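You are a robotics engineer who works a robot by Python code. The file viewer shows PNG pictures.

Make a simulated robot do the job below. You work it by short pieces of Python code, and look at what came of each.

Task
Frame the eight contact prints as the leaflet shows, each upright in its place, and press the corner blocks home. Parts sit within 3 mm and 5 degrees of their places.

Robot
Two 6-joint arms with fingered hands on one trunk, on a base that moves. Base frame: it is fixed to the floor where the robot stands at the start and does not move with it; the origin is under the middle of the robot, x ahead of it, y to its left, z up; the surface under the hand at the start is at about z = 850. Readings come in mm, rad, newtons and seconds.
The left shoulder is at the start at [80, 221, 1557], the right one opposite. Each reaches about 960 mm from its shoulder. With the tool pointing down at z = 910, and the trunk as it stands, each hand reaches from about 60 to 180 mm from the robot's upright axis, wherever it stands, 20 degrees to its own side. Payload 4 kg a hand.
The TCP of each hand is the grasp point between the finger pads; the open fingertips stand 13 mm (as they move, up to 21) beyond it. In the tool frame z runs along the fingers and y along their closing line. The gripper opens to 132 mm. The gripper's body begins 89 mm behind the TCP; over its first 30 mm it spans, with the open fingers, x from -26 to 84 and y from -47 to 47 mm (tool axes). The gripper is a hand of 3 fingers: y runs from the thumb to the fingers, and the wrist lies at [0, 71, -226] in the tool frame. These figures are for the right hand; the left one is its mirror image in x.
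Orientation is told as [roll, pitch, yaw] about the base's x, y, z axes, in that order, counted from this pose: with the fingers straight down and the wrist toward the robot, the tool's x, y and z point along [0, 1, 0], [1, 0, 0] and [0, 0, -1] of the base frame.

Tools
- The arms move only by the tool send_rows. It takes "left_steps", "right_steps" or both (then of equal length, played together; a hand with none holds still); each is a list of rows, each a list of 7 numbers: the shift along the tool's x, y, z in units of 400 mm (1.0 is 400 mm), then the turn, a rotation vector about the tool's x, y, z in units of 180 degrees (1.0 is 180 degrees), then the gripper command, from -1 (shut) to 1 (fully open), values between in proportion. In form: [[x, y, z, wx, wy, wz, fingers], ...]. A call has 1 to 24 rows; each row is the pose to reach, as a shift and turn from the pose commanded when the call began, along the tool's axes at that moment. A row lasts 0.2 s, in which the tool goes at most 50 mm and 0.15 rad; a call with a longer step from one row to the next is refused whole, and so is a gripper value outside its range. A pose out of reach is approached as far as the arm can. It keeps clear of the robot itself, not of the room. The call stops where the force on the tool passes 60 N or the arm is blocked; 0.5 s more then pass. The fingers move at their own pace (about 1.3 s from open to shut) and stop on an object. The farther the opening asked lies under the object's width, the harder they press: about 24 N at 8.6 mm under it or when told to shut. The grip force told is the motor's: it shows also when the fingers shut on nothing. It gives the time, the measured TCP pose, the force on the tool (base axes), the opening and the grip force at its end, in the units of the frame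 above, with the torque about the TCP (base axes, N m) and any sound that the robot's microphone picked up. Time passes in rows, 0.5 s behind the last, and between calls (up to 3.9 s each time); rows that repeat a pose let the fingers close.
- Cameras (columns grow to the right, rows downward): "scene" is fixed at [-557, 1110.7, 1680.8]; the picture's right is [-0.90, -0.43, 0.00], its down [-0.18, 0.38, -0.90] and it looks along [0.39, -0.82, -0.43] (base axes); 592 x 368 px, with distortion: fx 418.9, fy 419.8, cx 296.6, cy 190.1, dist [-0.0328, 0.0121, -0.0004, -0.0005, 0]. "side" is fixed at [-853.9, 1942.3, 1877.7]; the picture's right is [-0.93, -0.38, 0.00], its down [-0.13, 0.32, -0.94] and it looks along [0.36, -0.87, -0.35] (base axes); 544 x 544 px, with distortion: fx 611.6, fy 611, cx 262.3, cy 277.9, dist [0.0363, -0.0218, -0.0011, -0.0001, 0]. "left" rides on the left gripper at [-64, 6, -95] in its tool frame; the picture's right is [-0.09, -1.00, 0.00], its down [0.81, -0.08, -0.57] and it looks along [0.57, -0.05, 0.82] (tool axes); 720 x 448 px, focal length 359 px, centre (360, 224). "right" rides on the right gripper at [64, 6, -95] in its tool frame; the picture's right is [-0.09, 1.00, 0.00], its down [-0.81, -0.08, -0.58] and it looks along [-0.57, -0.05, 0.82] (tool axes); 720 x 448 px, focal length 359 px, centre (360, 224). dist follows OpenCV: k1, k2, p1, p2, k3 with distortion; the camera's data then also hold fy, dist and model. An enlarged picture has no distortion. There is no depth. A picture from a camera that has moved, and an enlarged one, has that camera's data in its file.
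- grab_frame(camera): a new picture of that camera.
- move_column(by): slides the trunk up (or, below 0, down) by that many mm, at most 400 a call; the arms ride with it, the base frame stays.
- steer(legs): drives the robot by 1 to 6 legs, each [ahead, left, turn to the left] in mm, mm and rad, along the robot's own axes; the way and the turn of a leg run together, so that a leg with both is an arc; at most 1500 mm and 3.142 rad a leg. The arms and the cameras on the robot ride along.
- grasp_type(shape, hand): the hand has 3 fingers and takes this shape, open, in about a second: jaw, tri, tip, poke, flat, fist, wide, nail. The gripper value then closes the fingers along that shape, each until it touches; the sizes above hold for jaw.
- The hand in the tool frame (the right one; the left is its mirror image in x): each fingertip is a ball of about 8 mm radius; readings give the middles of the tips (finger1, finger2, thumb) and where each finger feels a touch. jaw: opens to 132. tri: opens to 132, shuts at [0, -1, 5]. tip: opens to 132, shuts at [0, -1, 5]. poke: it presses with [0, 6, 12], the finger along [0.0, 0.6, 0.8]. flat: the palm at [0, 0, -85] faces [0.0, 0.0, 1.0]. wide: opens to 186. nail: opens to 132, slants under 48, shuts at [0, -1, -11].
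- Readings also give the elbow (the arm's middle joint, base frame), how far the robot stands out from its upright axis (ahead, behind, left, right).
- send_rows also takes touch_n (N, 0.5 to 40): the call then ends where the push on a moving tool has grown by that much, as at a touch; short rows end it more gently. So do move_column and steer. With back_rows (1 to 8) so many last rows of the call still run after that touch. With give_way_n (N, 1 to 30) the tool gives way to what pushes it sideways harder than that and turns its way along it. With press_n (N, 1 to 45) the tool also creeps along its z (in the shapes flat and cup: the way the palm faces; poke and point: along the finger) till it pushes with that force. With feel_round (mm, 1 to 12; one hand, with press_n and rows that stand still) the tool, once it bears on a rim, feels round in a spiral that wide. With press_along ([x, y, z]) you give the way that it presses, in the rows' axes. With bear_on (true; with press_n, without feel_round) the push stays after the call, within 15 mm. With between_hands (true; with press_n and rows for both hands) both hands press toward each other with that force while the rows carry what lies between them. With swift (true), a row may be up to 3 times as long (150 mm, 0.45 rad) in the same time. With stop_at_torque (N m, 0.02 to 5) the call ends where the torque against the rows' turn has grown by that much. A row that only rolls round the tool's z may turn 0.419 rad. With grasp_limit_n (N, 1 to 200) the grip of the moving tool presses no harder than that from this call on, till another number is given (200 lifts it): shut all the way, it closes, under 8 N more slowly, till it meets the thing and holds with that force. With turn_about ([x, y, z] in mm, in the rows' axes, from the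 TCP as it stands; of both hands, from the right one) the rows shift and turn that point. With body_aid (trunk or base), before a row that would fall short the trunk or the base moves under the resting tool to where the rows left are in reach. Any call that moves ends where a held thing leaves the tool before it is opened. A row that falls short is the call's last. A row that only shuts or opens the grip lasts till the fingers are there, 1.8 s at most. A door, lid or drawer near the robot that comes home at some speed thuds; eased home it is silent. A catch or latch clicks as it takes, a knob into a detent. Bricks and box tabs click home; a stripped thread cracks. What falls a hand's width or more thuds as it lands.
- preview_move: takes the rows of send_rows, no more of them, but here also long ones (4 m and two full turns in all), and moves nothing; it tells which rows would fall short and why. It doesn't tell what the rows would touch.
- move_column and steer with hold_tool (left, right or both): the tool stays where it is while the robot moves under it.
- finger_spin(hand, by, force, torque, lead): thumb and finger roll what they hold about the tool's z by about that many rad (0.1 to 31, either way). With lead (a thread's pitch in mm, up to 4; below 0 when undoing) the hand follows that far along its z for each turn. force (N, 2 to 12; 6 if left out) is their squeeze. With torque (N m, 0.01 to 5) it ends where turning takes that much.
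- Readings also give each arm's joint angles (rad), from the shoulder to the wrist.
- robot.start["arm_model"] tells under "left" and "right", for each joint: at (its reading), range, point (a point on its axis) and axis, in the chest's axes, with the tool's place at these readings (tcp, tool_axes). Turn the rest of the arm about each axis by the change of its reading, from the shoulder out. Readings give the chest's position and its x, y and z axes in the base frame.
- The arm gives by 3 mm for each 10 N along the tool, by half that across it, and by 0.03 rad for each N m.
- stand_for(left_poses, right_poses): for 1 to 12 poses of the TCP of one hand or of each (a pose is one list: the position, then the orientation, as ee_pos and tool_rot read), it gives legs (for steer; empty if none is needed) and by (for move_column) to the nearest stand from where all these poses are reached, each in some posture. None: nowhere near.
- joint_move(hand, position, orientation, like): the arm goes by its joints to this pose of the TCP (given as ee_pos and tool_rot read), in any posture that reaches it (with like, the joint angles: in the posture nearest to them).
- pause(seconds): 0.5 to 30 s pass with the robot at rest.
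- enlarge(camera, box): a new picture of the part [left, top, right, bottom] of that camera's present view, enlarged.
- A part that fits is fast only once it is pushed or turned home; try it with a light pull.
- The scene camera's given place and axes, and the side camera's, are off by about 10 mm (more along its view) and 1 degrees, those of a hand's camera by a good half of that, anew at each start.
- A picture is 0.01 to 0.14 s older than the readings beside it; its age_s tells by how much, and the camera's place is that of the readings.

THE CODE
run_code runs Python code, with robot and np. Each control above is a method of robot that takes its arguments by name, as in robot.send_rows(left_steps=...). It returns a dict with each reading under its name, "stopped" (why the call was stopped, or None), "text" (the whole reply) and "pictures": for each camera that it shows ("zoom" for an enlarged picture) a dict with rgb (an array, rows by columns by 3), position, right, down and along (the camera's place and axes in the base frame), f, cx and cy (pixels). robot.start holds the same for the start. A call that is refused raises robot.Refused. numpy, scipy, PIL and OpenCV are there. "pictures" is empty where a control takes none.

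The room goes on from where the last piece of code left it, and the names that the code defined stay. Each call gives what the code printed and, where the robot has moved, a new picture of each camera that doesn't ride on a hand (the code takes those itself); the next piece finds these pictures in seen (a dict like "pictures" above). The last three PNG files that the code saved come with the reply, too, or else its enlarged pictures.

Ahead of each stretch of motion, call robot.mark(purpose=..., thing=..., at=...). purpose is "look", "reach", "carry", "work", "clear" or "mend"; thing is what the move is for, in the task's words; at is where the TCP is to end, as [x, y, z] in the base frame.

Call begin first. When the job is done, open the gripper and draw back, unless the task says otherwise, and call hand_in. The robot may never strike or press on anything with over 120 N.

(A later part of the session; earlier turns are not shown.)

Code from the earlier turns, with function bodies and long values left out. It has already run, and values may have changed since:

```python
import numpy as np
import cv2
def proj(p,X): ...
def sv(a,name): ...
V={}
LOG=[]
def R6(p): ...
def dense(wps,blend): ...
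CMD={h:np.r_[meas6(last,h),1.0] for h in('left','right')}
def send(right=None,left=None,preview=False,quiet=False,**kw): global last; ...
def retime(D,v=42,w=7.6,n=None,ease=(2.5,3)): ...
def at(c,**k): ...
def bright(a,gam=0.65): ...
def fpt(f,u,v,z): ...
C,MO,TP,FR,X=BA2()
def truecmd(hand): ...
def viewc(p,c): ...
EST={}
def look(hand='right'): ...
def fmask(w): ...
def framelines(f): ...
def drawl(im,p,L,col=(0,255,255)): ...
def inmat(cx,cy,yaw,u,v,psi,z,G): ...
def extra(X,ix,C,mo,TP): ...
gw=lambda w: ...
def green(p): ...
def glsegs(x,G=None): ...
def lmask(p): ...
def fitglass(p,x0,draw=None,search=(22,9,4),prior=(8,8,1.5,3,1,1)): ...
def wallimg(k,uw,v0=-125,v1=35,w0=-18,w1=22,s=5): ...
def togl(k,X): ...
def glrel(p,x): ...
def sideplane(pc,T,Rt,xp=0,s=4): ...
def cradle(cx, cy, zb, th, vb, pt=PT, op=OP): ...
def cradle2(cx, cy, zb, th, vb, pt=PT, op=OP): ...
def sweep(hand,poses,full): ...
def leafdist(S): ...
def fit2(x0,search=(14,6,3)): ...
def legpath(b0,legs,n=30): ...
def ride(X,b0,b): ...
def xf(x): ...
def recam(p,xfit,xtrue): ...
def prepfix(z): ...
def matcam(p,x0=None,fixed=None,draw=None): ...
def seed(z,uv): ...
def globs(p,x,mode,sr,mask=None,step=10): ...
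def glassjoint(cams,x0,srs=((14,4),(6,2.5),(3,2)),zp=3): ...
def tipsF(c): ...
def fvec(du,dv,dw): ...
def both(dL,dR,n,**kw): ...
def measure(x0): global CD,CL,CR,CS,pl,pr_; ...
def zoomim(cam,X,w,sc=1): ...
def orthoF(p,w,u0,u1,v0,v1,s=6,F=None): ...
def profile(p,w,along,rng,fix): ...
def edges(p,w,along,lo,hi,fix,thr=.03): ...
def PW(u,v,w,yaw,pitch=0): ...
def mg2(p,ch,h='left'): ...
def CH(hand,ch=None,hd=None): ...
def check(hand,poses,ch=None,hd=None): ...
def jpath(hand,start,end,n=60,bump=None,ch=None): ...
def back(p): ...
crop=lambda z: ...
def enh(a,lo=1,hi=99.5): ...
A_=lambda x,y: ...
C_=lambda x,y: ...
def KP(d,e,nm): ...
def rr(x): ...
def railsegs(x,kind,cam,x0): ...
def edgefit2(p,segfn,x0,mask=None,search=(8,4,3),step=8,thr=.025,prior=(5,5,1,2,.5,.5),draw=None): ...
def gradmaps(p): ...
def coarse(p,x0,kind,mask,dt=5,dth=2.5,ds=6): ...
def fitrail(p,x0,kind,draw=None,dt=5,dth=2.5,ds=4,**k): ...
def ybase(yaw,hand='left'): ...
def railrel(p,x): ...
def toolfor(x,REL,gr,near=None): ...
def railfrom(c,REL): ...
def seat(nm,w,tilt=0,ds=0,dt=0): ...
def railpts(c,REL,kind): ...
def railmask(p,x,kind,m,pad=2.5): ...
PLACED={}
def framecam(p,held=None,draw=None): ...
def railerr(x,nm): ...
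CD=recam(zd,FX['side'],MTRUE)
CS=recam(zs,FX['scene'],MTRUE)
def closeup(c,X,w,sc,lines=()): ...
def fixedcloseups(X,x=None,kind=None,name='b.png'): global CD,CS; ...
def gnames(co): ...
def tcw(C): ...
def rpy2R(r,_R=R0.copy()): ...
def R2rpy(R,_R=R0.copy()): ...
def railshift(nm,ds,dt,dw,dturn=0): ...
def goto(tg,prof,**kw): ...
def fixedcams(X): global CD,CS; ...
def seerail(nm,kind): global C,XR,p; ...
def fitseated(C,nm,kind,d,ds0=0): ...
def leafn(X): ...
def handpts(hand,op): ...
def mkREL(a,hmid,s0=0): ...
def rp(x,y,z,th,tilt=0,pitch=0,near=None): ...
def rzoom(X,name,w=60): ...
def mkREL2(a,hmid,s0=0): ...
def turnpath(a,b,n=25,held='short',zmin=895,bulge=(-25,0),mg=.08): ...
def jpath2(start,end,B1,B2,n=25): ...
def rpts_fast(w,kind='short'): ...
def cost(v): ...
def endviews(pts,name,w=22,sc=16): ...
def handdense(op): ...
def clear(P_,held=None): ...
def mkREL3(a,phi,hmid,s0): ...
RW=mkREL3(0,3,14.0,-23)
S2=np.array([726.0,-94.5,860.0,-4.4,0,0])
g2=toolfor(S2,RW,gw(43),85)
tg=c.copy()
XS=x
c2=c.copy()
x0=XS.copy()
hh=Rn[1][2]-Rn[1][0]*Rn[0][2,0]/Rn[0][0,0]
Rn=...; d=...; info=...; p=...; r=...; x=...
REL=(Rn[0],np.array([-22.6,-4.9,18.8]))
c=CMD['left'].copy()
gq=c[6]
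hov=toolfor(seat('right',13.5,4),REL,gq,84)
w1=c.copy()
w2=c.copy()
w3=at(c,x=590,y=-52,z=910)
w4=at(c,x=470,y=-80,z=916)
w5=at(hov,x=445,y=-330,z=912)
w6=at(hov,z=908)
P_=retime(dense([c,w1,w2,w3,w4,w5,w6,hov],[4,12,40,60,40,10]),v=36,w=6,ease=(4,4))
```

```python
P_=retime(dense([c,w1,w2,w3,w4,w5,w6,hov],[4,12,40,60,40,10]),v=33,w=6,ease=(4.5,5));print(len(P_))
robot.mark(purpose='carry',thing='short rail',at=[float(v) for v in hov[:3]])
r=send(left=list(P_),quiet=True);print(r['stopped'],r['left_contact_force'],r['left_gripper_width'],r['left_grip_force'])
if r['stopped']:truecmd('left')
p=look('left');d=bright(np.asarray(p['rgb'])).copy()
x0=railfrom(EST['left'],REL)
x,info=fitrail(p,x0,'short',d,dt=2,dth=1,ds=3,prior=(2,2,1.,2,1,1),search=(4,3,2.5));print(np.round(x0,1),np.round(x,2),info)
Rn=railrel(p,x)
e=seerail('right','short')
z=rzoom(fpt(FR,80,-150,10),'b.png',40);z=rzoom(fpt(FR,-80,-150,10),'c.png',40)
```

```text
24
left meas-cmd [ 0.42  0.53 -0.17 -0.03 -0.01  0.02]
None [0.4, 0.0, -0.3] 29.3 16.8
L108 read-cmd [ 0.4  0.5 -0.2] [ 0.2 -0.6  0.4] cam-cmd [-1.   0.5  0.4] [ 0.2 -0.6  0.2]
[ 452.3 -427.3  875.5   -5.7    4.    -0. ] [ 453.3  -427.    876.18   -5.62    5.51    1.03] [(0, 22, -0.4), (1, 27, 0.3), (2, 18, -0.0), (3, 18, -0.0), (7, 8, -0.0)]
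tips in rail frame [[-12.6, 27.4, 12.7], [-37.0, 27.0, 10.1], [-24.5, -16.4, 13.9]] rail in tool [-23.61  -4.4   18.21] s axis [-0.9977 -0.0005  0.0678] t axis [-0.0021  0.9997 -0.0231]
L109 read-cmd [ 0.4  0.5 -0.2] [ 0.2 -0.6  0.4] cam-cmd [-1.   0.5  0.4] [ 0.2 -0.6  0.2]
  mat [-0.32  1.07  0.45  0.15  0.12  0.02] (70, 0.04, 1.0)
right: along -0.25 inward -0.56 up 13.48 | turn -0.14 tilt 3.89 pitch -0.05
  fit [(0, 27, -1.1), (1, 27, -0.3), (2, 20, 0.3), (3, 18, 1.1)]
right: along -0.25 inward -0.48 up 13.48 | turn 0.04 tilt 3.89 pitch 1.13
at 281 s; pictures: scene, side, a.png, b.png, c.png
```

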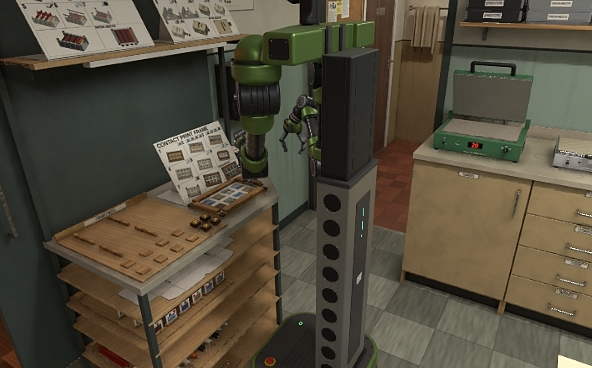

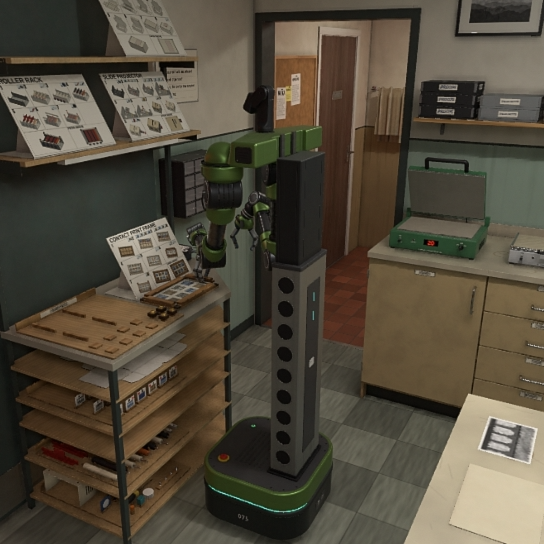

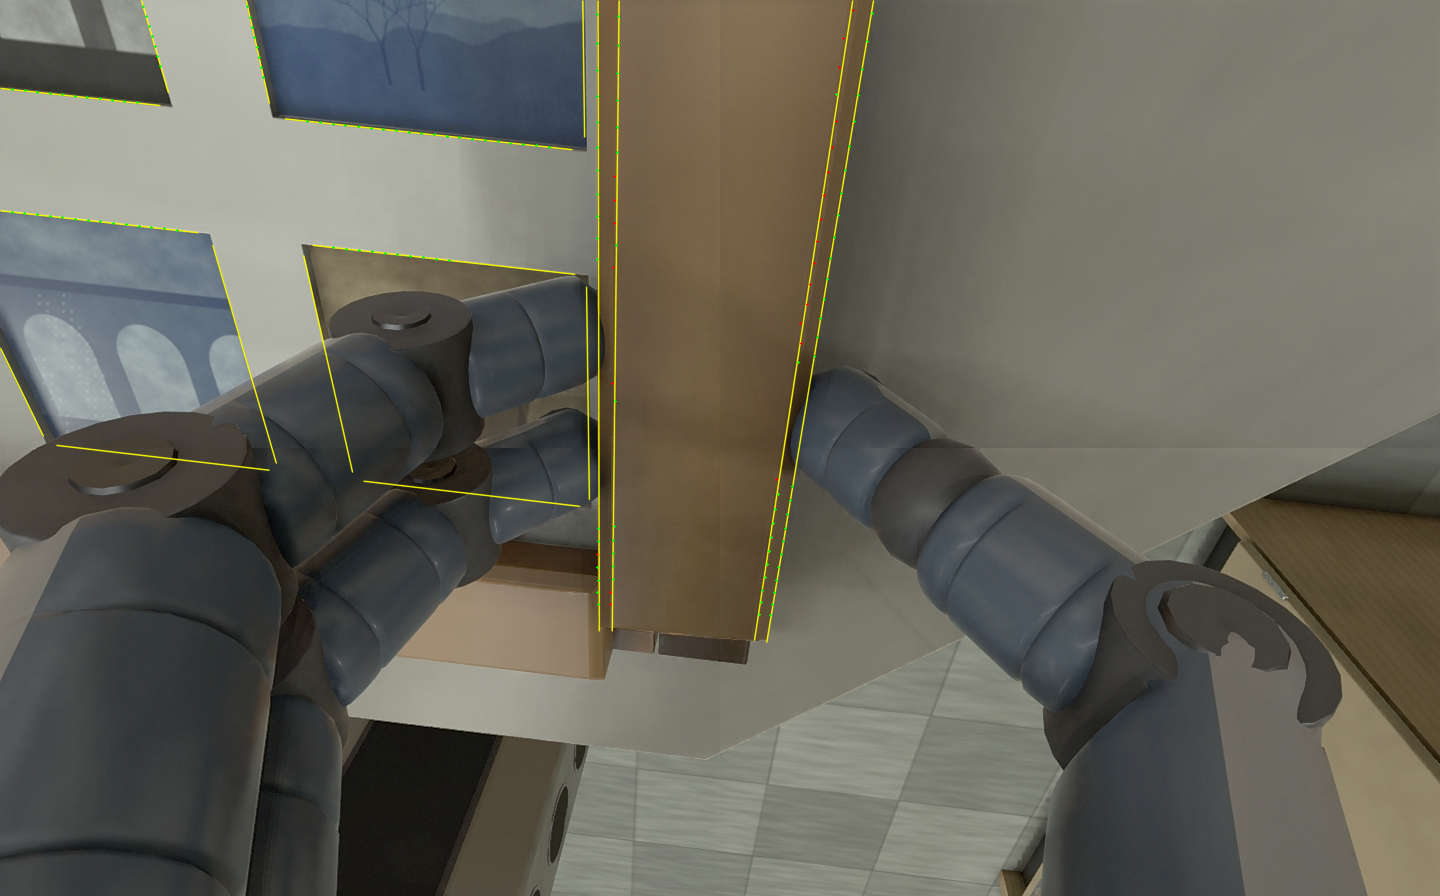

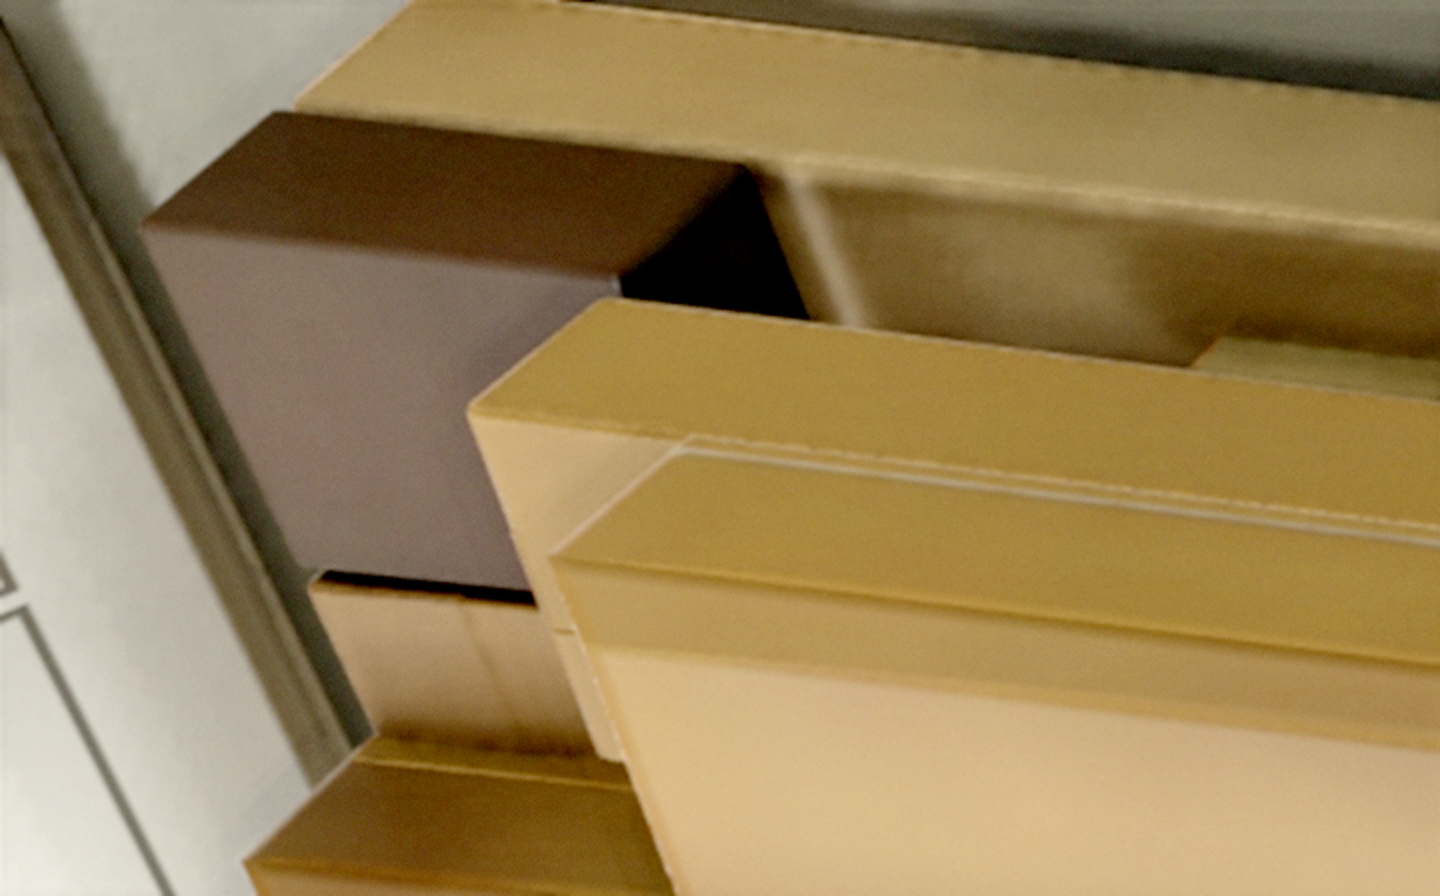

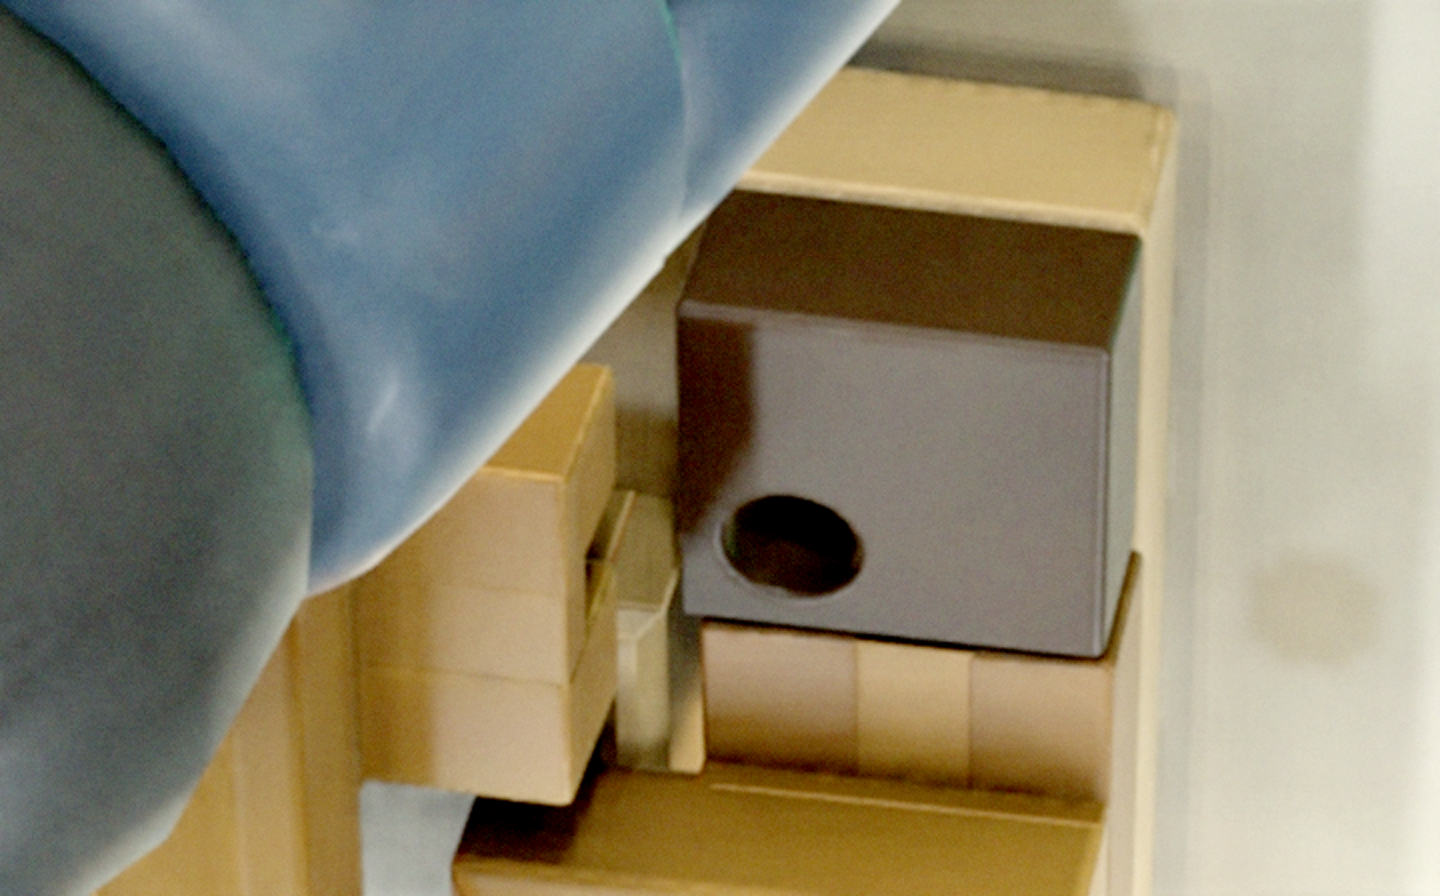

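```python
REL=Rn
def railmove(xc,xd):
    Rc_,tc_=xf(xc);Rd_,td_=xf(xd);A=Rd_@Rc_.T;c=CMD['left'].copy()
    e=np.degrees(R2rpy(A@R6(c)));e[2]+=360*np.round((c[5]-e[2])/360)
    return np.r_[td_+A@(c[:3]-tc_),e,c[6]]
xc=seat('right',12.6,5.0,0.65,-0.4);xc[5]=1.15
t1=railmove(xc,seat('right',12.0,6.5));t2=railmove(xc,seat('right',3.0,6.5));print(np.round(CMD['left'],1),np.round(t1,1),np.round(t2,1))
r=send(left=[(CMD['left']+t1)/2,t1]+[t1+(t2-t1)*s_ for s_ in(.15,.38,.6,.78,.9,1)],touch_n=3.5,quiet=True);print(r['stopped'],r['left_contact_force'],r['left_wrist_torque'],r['left_gripper_width'])
if r['stopped']:truecmd('left')
e=seerail('right','short')
z=rzoom(fpt(FR,80,-150,10),'b.png',40);z=rzoom(fpt(FR,-80,-150,10),'c.png',40)
```

```text
[ 429.5 -421.9  893.4   -2.8   -4.2   84.3   -0.8] [ 428.5 -421.9  892.4   -4.    -5.7   84.4   -0.8] [ 428.5 -421.9  883.4   -4.    -5.7   84.4   -0.8]
left meas-cmd [-0.36  1.41  1.62  0.15 -0.06  0.05]
None [-0.6, -0.3, -0.1] [-0.01, -0.02, 0.0] 29.3
L110 read-cmd [-0.4  1.4  1.6] [1.3 2.5 1.2] cam-cmd [-1.2  1.6  1. ] [2.  4.9 0.8]
  mat [-0.9   1.51  1.28  0.16  0.17 -0.06] (62, 0.04, 1.0)
right: along 0.00 inward 0.68 up 4.86 | turn -0.00 tilt 6.89 pitch 0.16
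  fit [(0, 13, -0.3), (1, 27, 0.2), (2, 19, -0.2), (3, 18, -0.2)]
right: along 0.00 inward 0.66 up 4.85 | turn -0.04 tilt 6.89 pitch 0.15
at 283 s; pictures: scene, side, a.png, b.png, c.png
```

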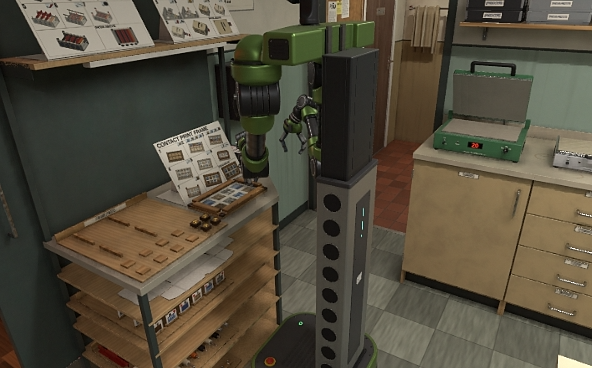

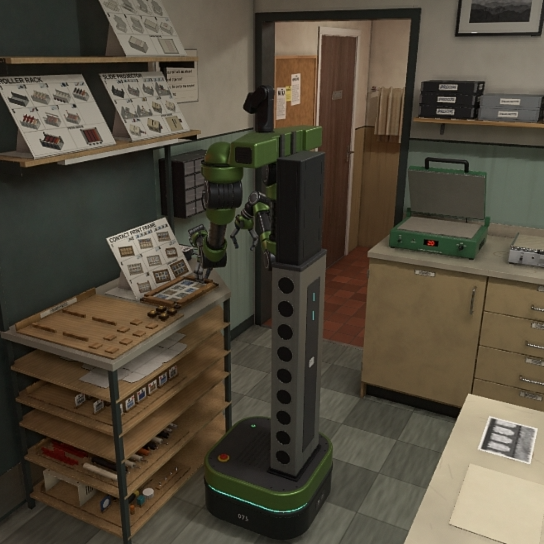

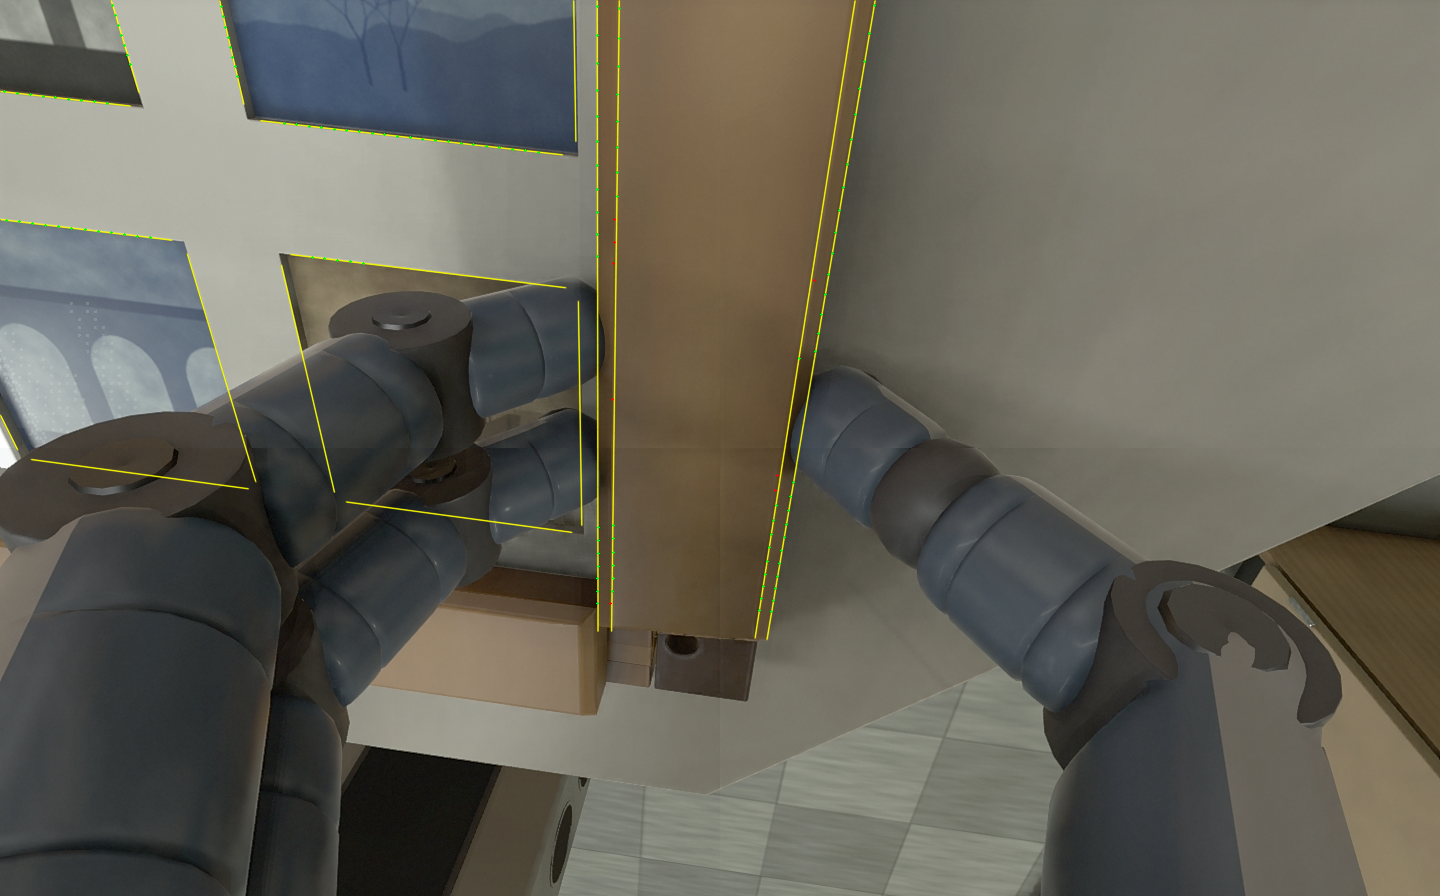

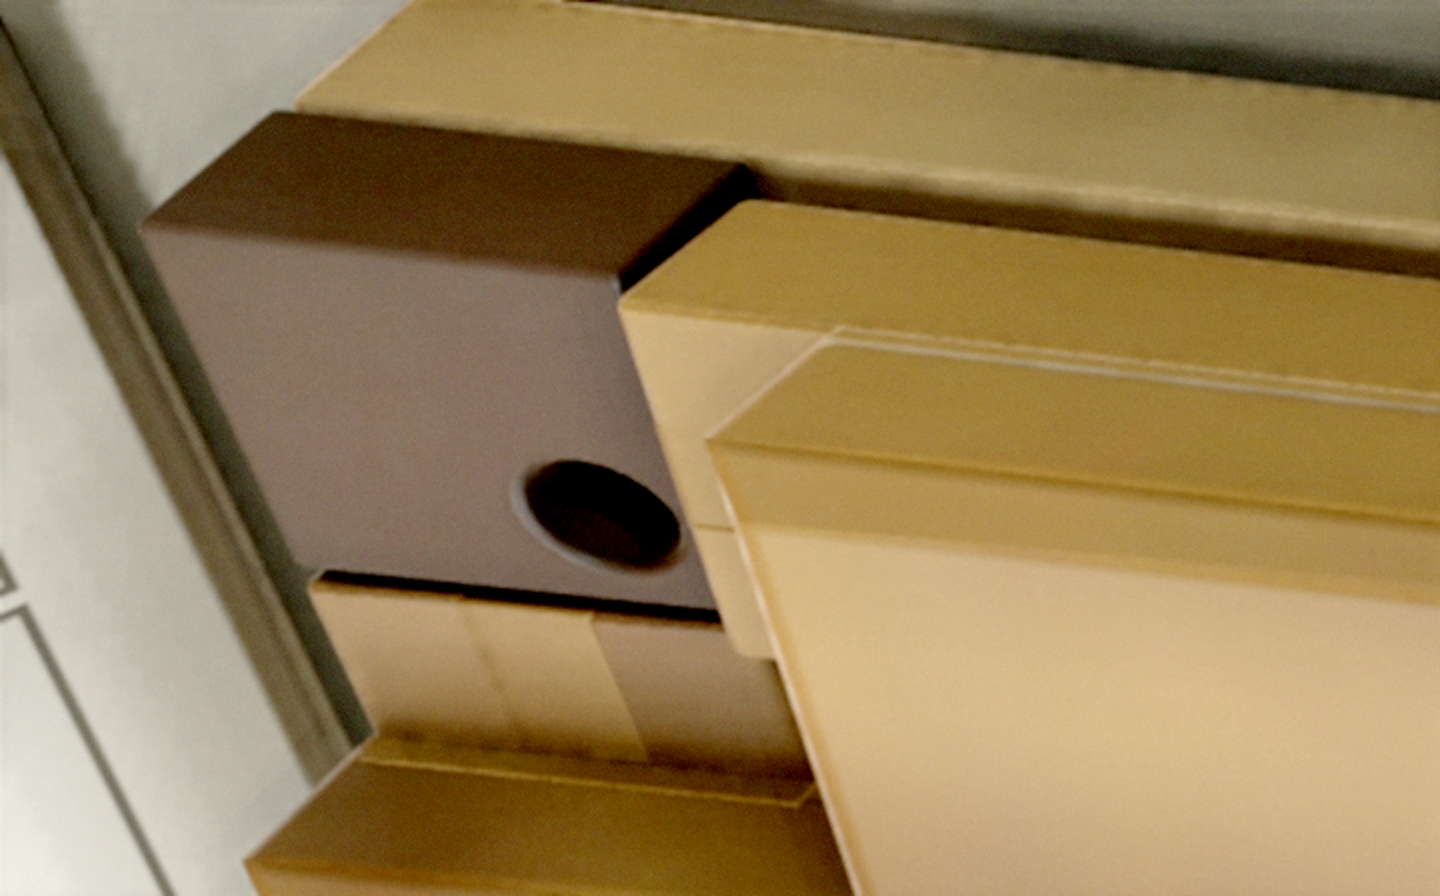

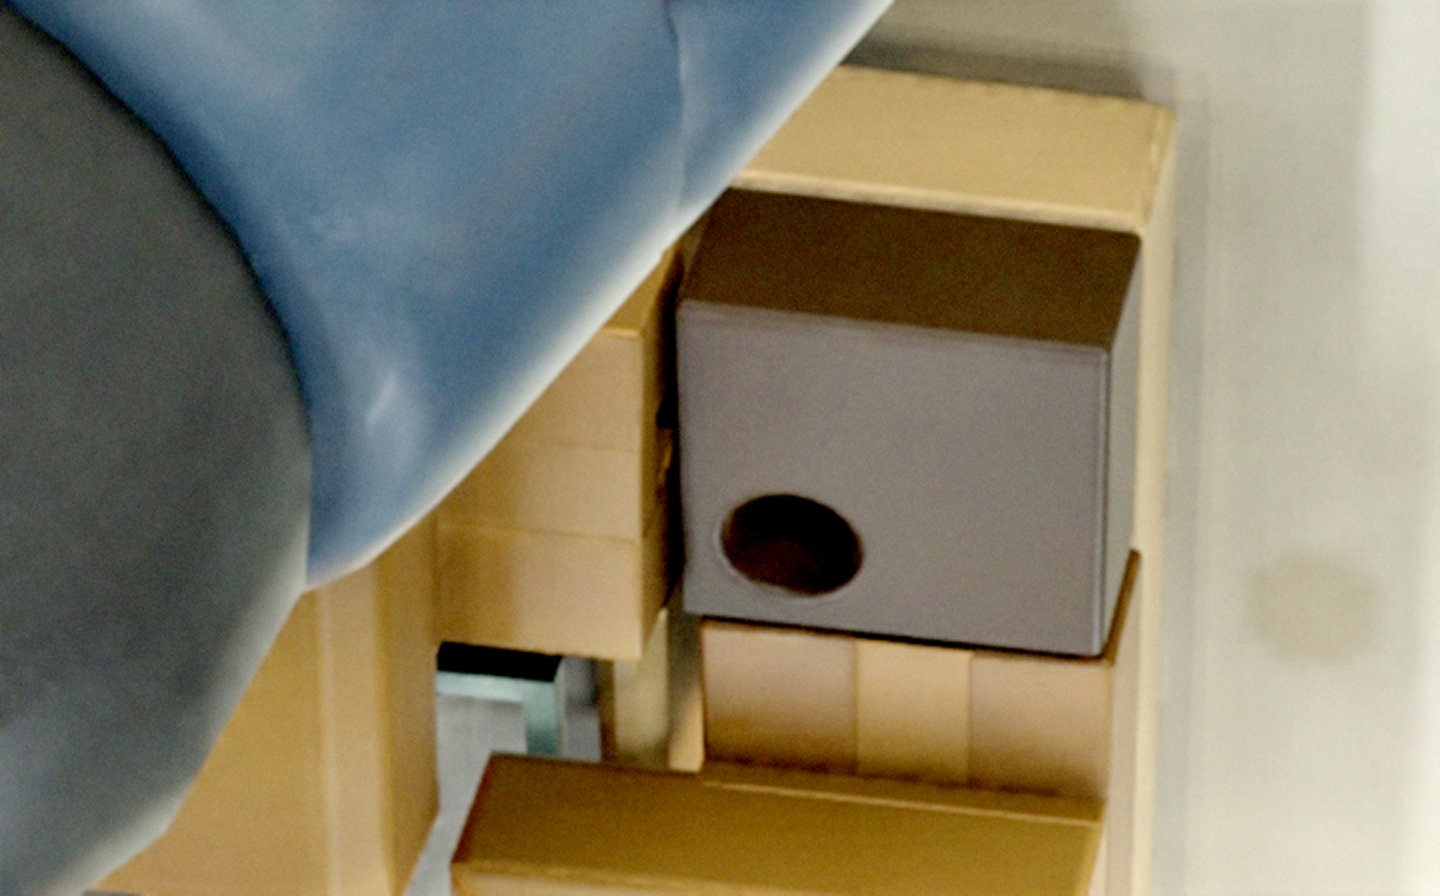

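```python
t1=railshift('right',0,-0.6,-1.0,0)
r=send(left=[t1,at(t1,g=gw(41))],quiet=True);print(r['stopped'],r['left_contact_force'],r['left_wrist_torque'],r['left_gripper_width'])
if r['stopped']:truecmd('left')
p=look('left');d=bright(np.asarray(p['rgb'])).copy()
C=framecam(p,(seat('right',1),'short'),d);e,xs=fitseated(C,'right','short',d);sv(d,'a.png')
z=rzoom(fpt(FR,80,-150,10),'b.png',40);z=rzoom(fpt(FR,-80,-150,10),'c.png',40)
```

```text
left meas-cmd [-1.    0.71  0.02  0.15 -0.06  0.05]
None [0.5, -1.3, 2.8] [0.06, 0.02, -0.01] 38.2
L111 read-cmd [-1.   0.7  0. ] [1.3 2.5 1.2] cam-cmd [-3.9  1.3 -0.2] [2.4 5.8 0.9]
  mat [-1.01  1.33  0.26  0.13  0.15 -0.03] (58, 0.06, 1.0)
  free [(0, 27, -1.2), (1, 33, 0.4), (2, 28, -0.6), (3, 22, 0.1), (7, 9, 0.3)]
right: along -0.62 inward -0.88 up 1.20 | turn 0.11 tilt 0.00 pitch 0.12
  flat [(0, 31, -1.8), (1, 34, -0.2), (2, 31, 0.1), (3, 22, 1.7), (7, 9, 0.3)]
right: along -1.92 inward -0.78 up 0.00 | turn 0.24 tilt 0.00 pitch 0.00
at 284 s; pictures: scene, side, a.png, b.png, c.png
```

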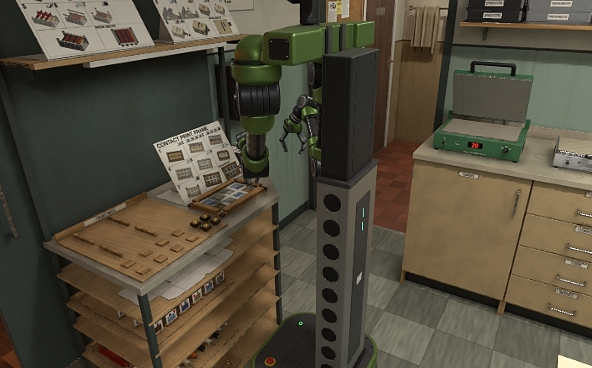

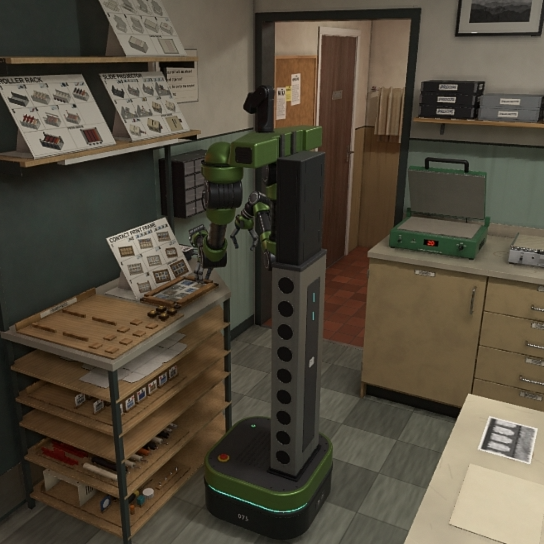

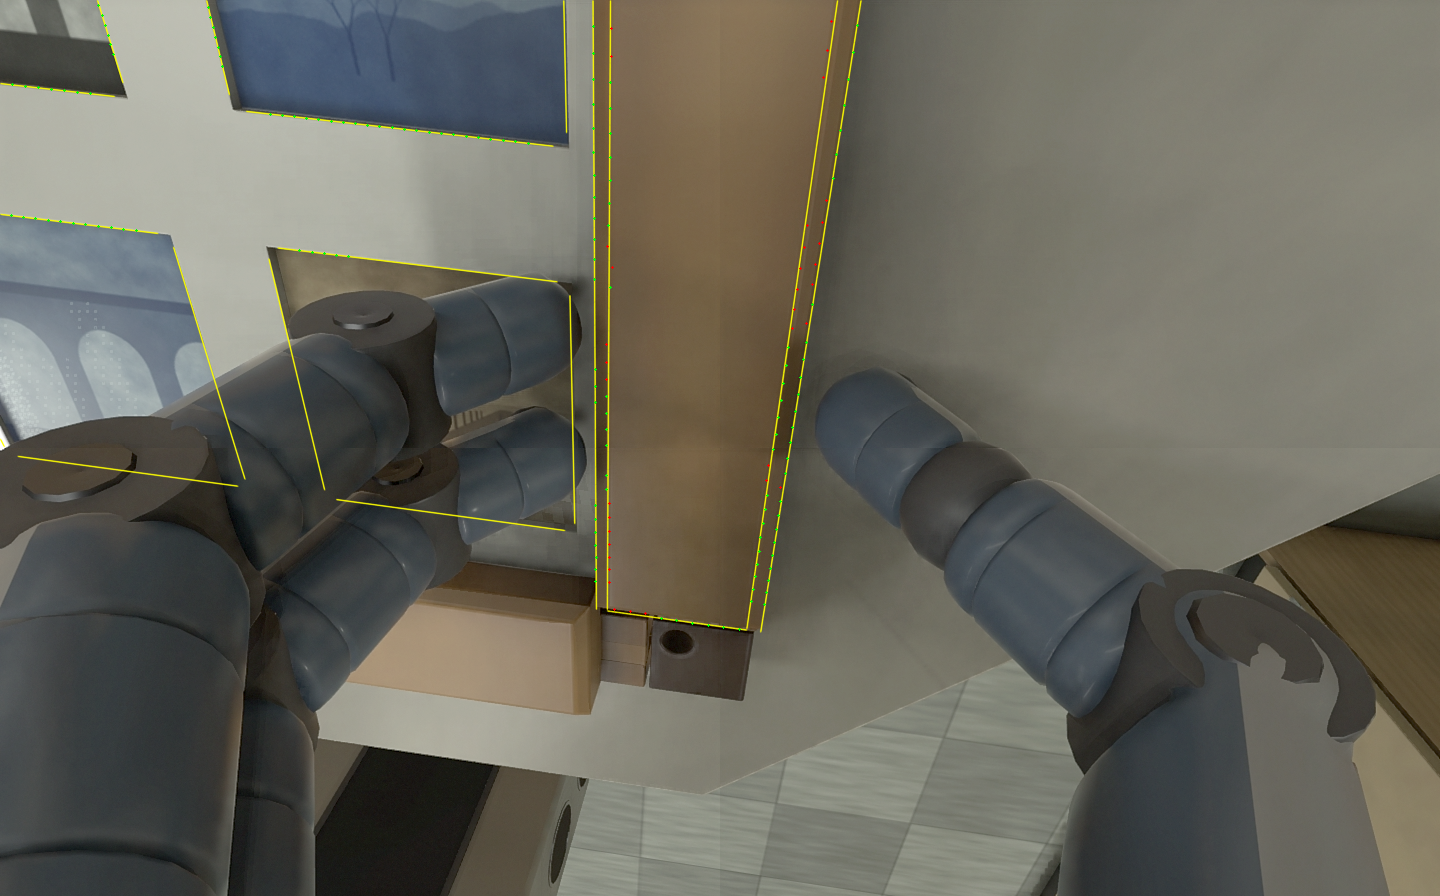

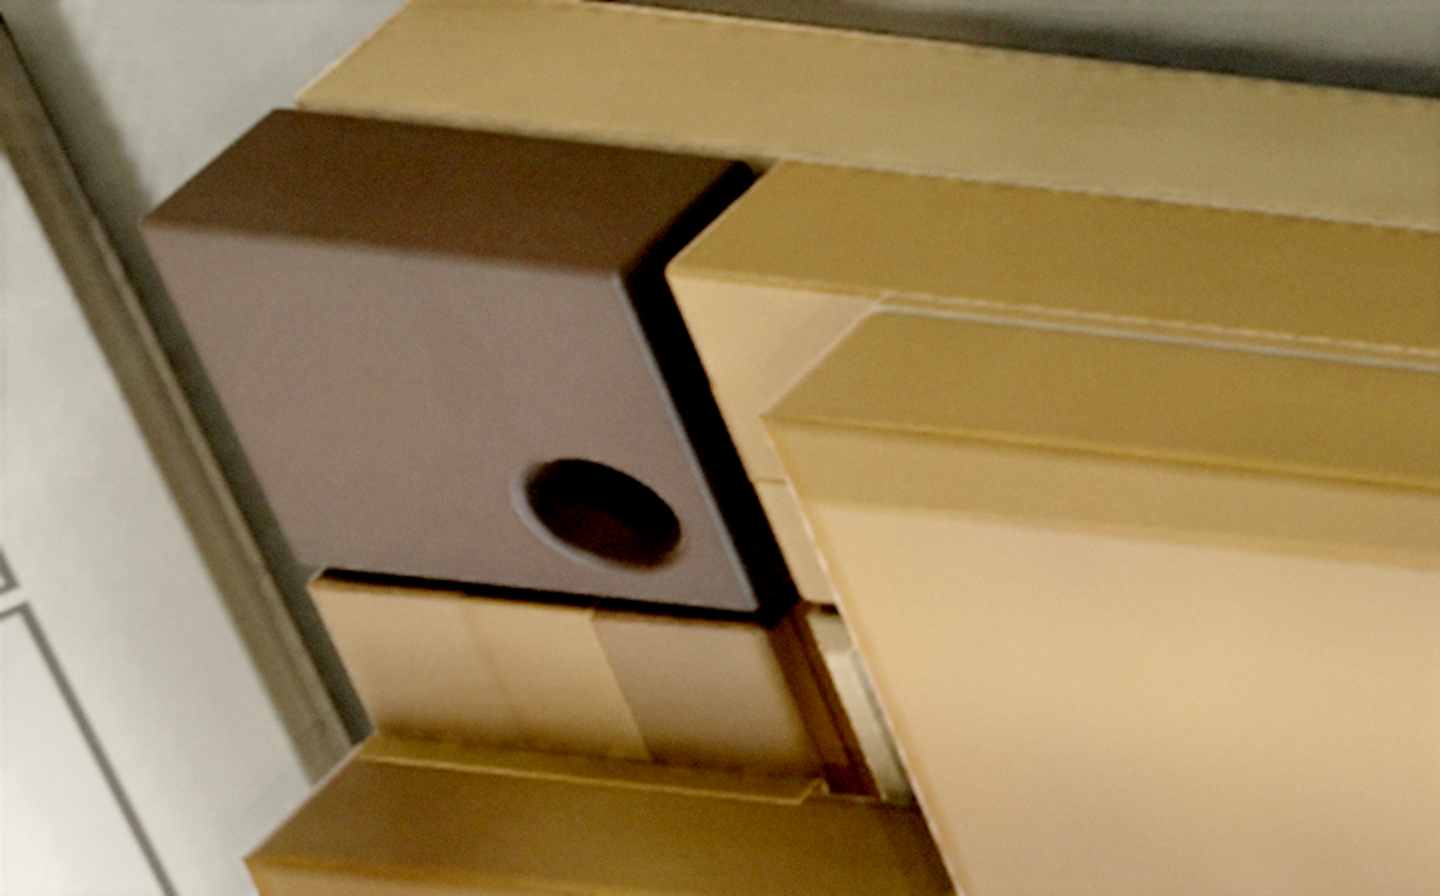

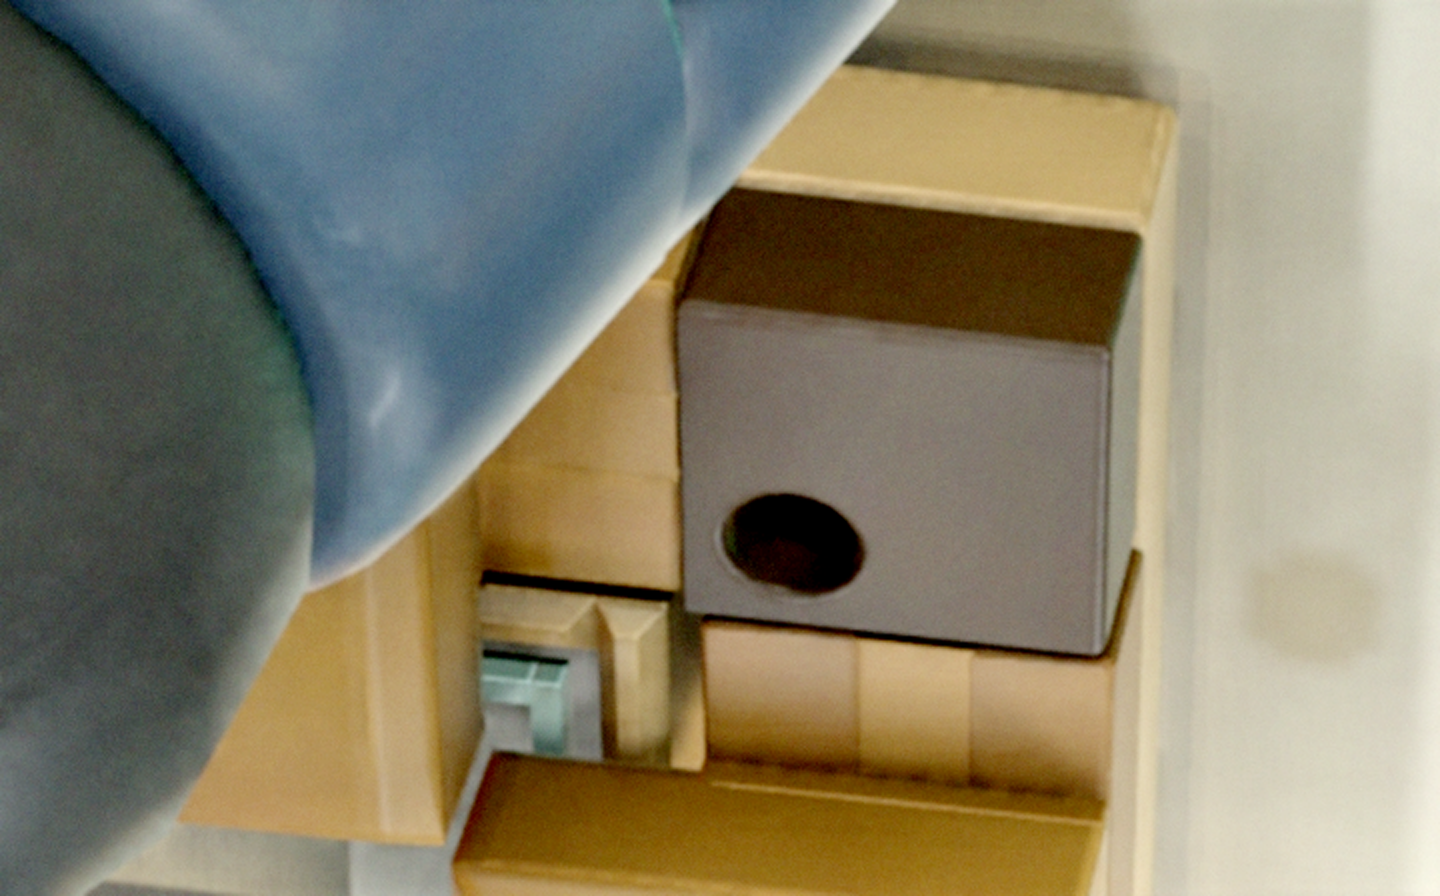

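```python
PLACED['right']=(seat('right',0,0,-1.0,-0.8),'short')
prev=None
for r in LOG:
    for h in('left','right'):
        if r.get(h+'_shape')=='nail':
            t=(h,round(r[h+'_gripper_width']/3))
            if t!=prev:print(round(r['time'],1),h,r[h+'_gripper_width'],r[h+'_grip_force'],r[h+'_fingertips'])
            prev=t
print(set((r['left_shape'],r['right_shape']) for r in LOG if 'left_shape' in r))
print([(k,V[k]['cam']) for k in V if isinstance(V[k],dict) and 'cam' in V[k]][-40:])
Xb=np.array([407,-25,875.]);fixedcams(Xb);sv(np.vstack([closeup(c_,Xb,88,8)[0][350:950] for c_ in(CD,CS)]),'a.png')
```

```text
{('jaw', 'jaw'), ('wide', 'jaw')}
[('L72', 'left'), ('R73', 'right'), ('L74', 'left'), ('R75', 'right'), ('L76', 'left'), ('L77', 'left'), ('L78', 'left'), ('L79', 'left'), ('L80', 'left'), ('L81', 'left'), ('L82', 'left'), ('L83', 'left'), ('L84', 'left'), ('L85', 'left'), ('L86', 'left'), ('L87', 'left'), ('L88', 'left'), ('L89', 'left'), ('L90', 'left'), ('L91', 'left'), ('L92', 'left'), ('L93', 'left'), ('L94', 'left'), ('L95', 'left'), ('L96', 'left'), ('L97', 'left'), ('L98', 'left'), ('L99', 'left'), ('L100', 'left'), ('L101', 'left'), ('L102', 'left'), ('L103', 'left'), ('L104', 'left'), ('L105', 'left'), ('L106', 'left'), ('L107', 'left'), ('L108', 'left'), ('L109', 'left'), ('L110', 'left'), ('L111', 'left')]
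at 284 s; pictures: a.png
```

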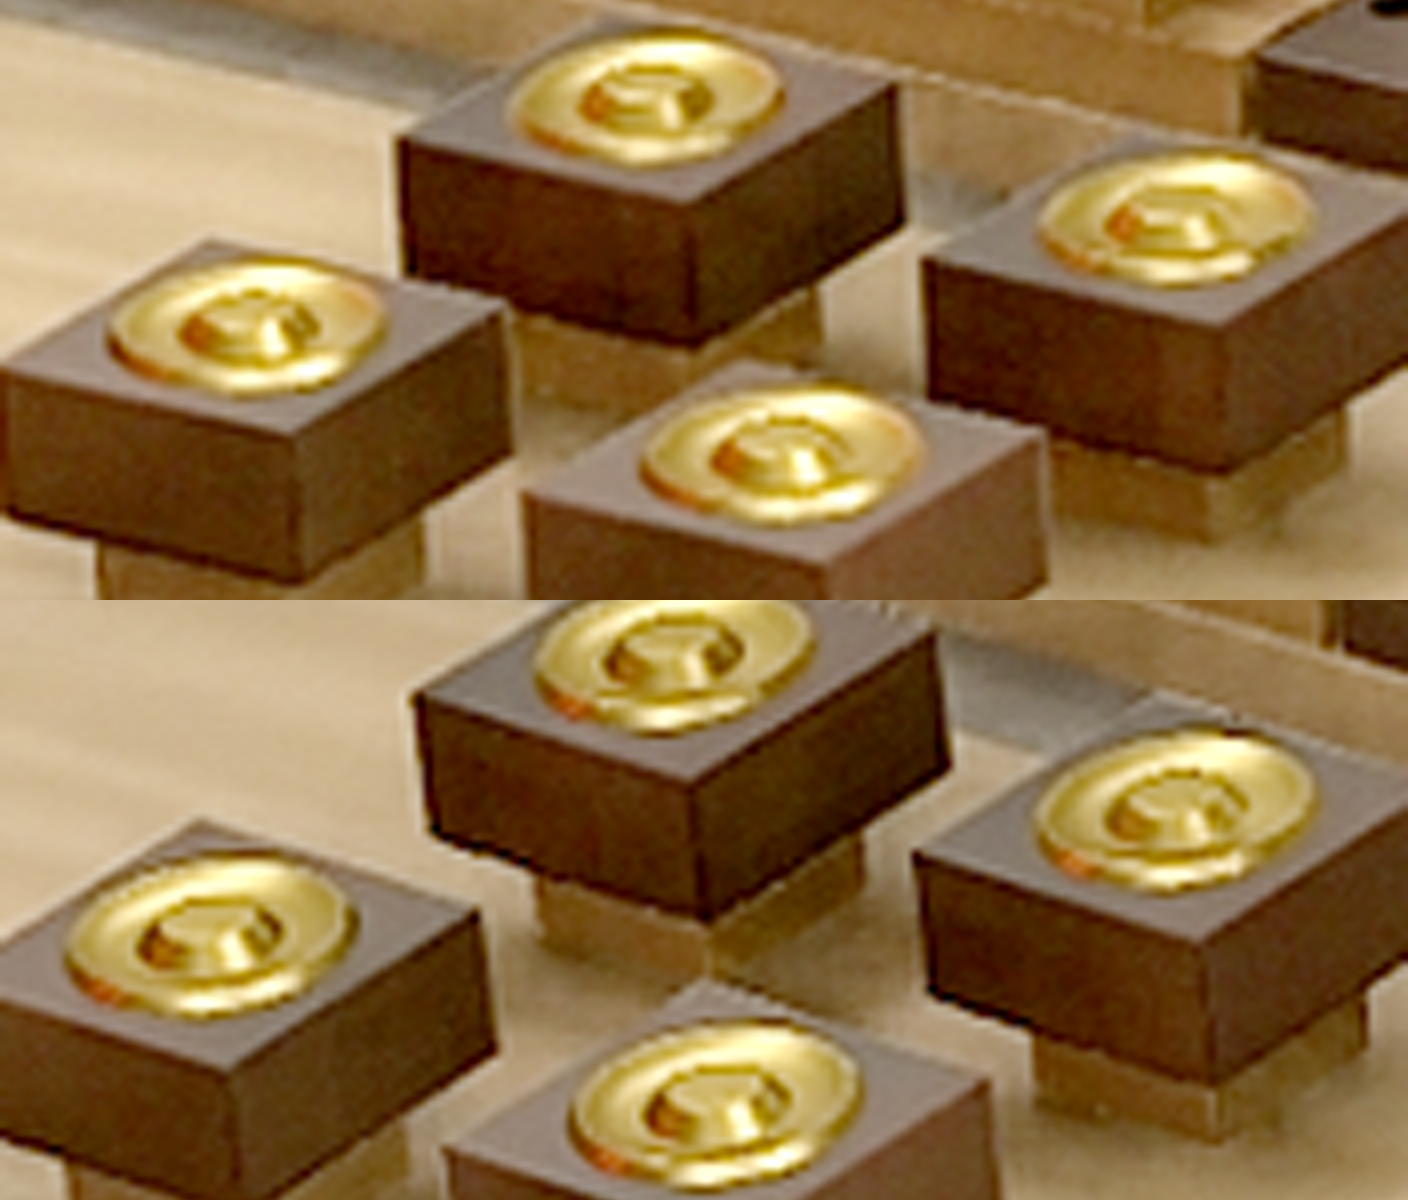

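```python
def holefit(C,su,sv_,r0=3.3,draw=None):
    c0=np.array([84.75*su,145.8*sv_])
    def segs(y):
        an=np.radians(np.arange(0,361,30));P=[fpt(FR,c0[0]+y[0]+y[2]*np.cos(a_),c0[1]+y[1]+y[2]*np.sin(a_),8.6) for a_ in an]
        return list(zip(P[:-1],P[1:]))
    return edgefit2(C,segs,[0,0,r0],None,search=(6,4,3),prior=(5,5,2),thr=.06,draw=draw)
def orthoW(C,w,u0,v0,hw=25,s=14):
    n=int(2*hw*s);vs=v0+hw-(np.arange(n)+.5)/s;us=u0+hw-(np.arange(n)+.5)/s;Vv,U=np.meshgrid(vs,us)
    O=fpt(FR,0,0,w);P=O+U.ravel()[:,None]*(fpt(FR,1,0,w)-O)+Vv.ravel()[:,None]*(fpt(FR,0,1,w)-O)
    uv=proj(C,P).reshape(n,n,2).astype(np.float32);im=enh(cv2.remap(np.asarray(C['rgb']).astype(np.uint8),uv[...,0],uv[...,1],cv2.INTER_CUBIC)).copy()
    f=lambda u,v:(int(round((v0+hw-v)*s-.5)),int(round((u0+hw-u)*s-.5)))
    return im,f
ims=[]
for key,su,sv_ in(('L103',-1,1),('L111',-1,-1),('L97',1,-1),('L92',1,1)):
    pp=viewc(V[key],V[key]['est'])
    try:Cc=framecam(pp)
    except Exception as ex:print(key,ex);Cc=pp
    im,f=orthoW(Cc,8.6,84.75*su,145.8*sv_,20,17)
    cv2.circle(im,f(84.75*su,145.8*sv_),int(3.4*17),(0,255,255),1);cv2.rectangle(im,f(79.6*su,140.6*sv_),f(99.6*su,160.6*sv_),(0,255,255),1);ims.append(im)
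sv(np.vstack([np.hstack([ims[3],ims[2]]),np.hstack([ims[0],ims[1]])]),'a.png')
```

```text
mat [-0.37  0.54  1.08  0.22  0.14 -0.24] (127, 0.16, 1.0)
  mat [-0.96  0.83  0.61  0.13  0.08 -0.52] (70, 0.11, 1.0)
  mat [ 0.35  0.83 -0.08  0.12  0.24  0.11] (107, 0.16, 1.0)
too few edges
  mat [0. 0. 0. 0. 0. 0.] None
at 284 s; pictures: a.png
```

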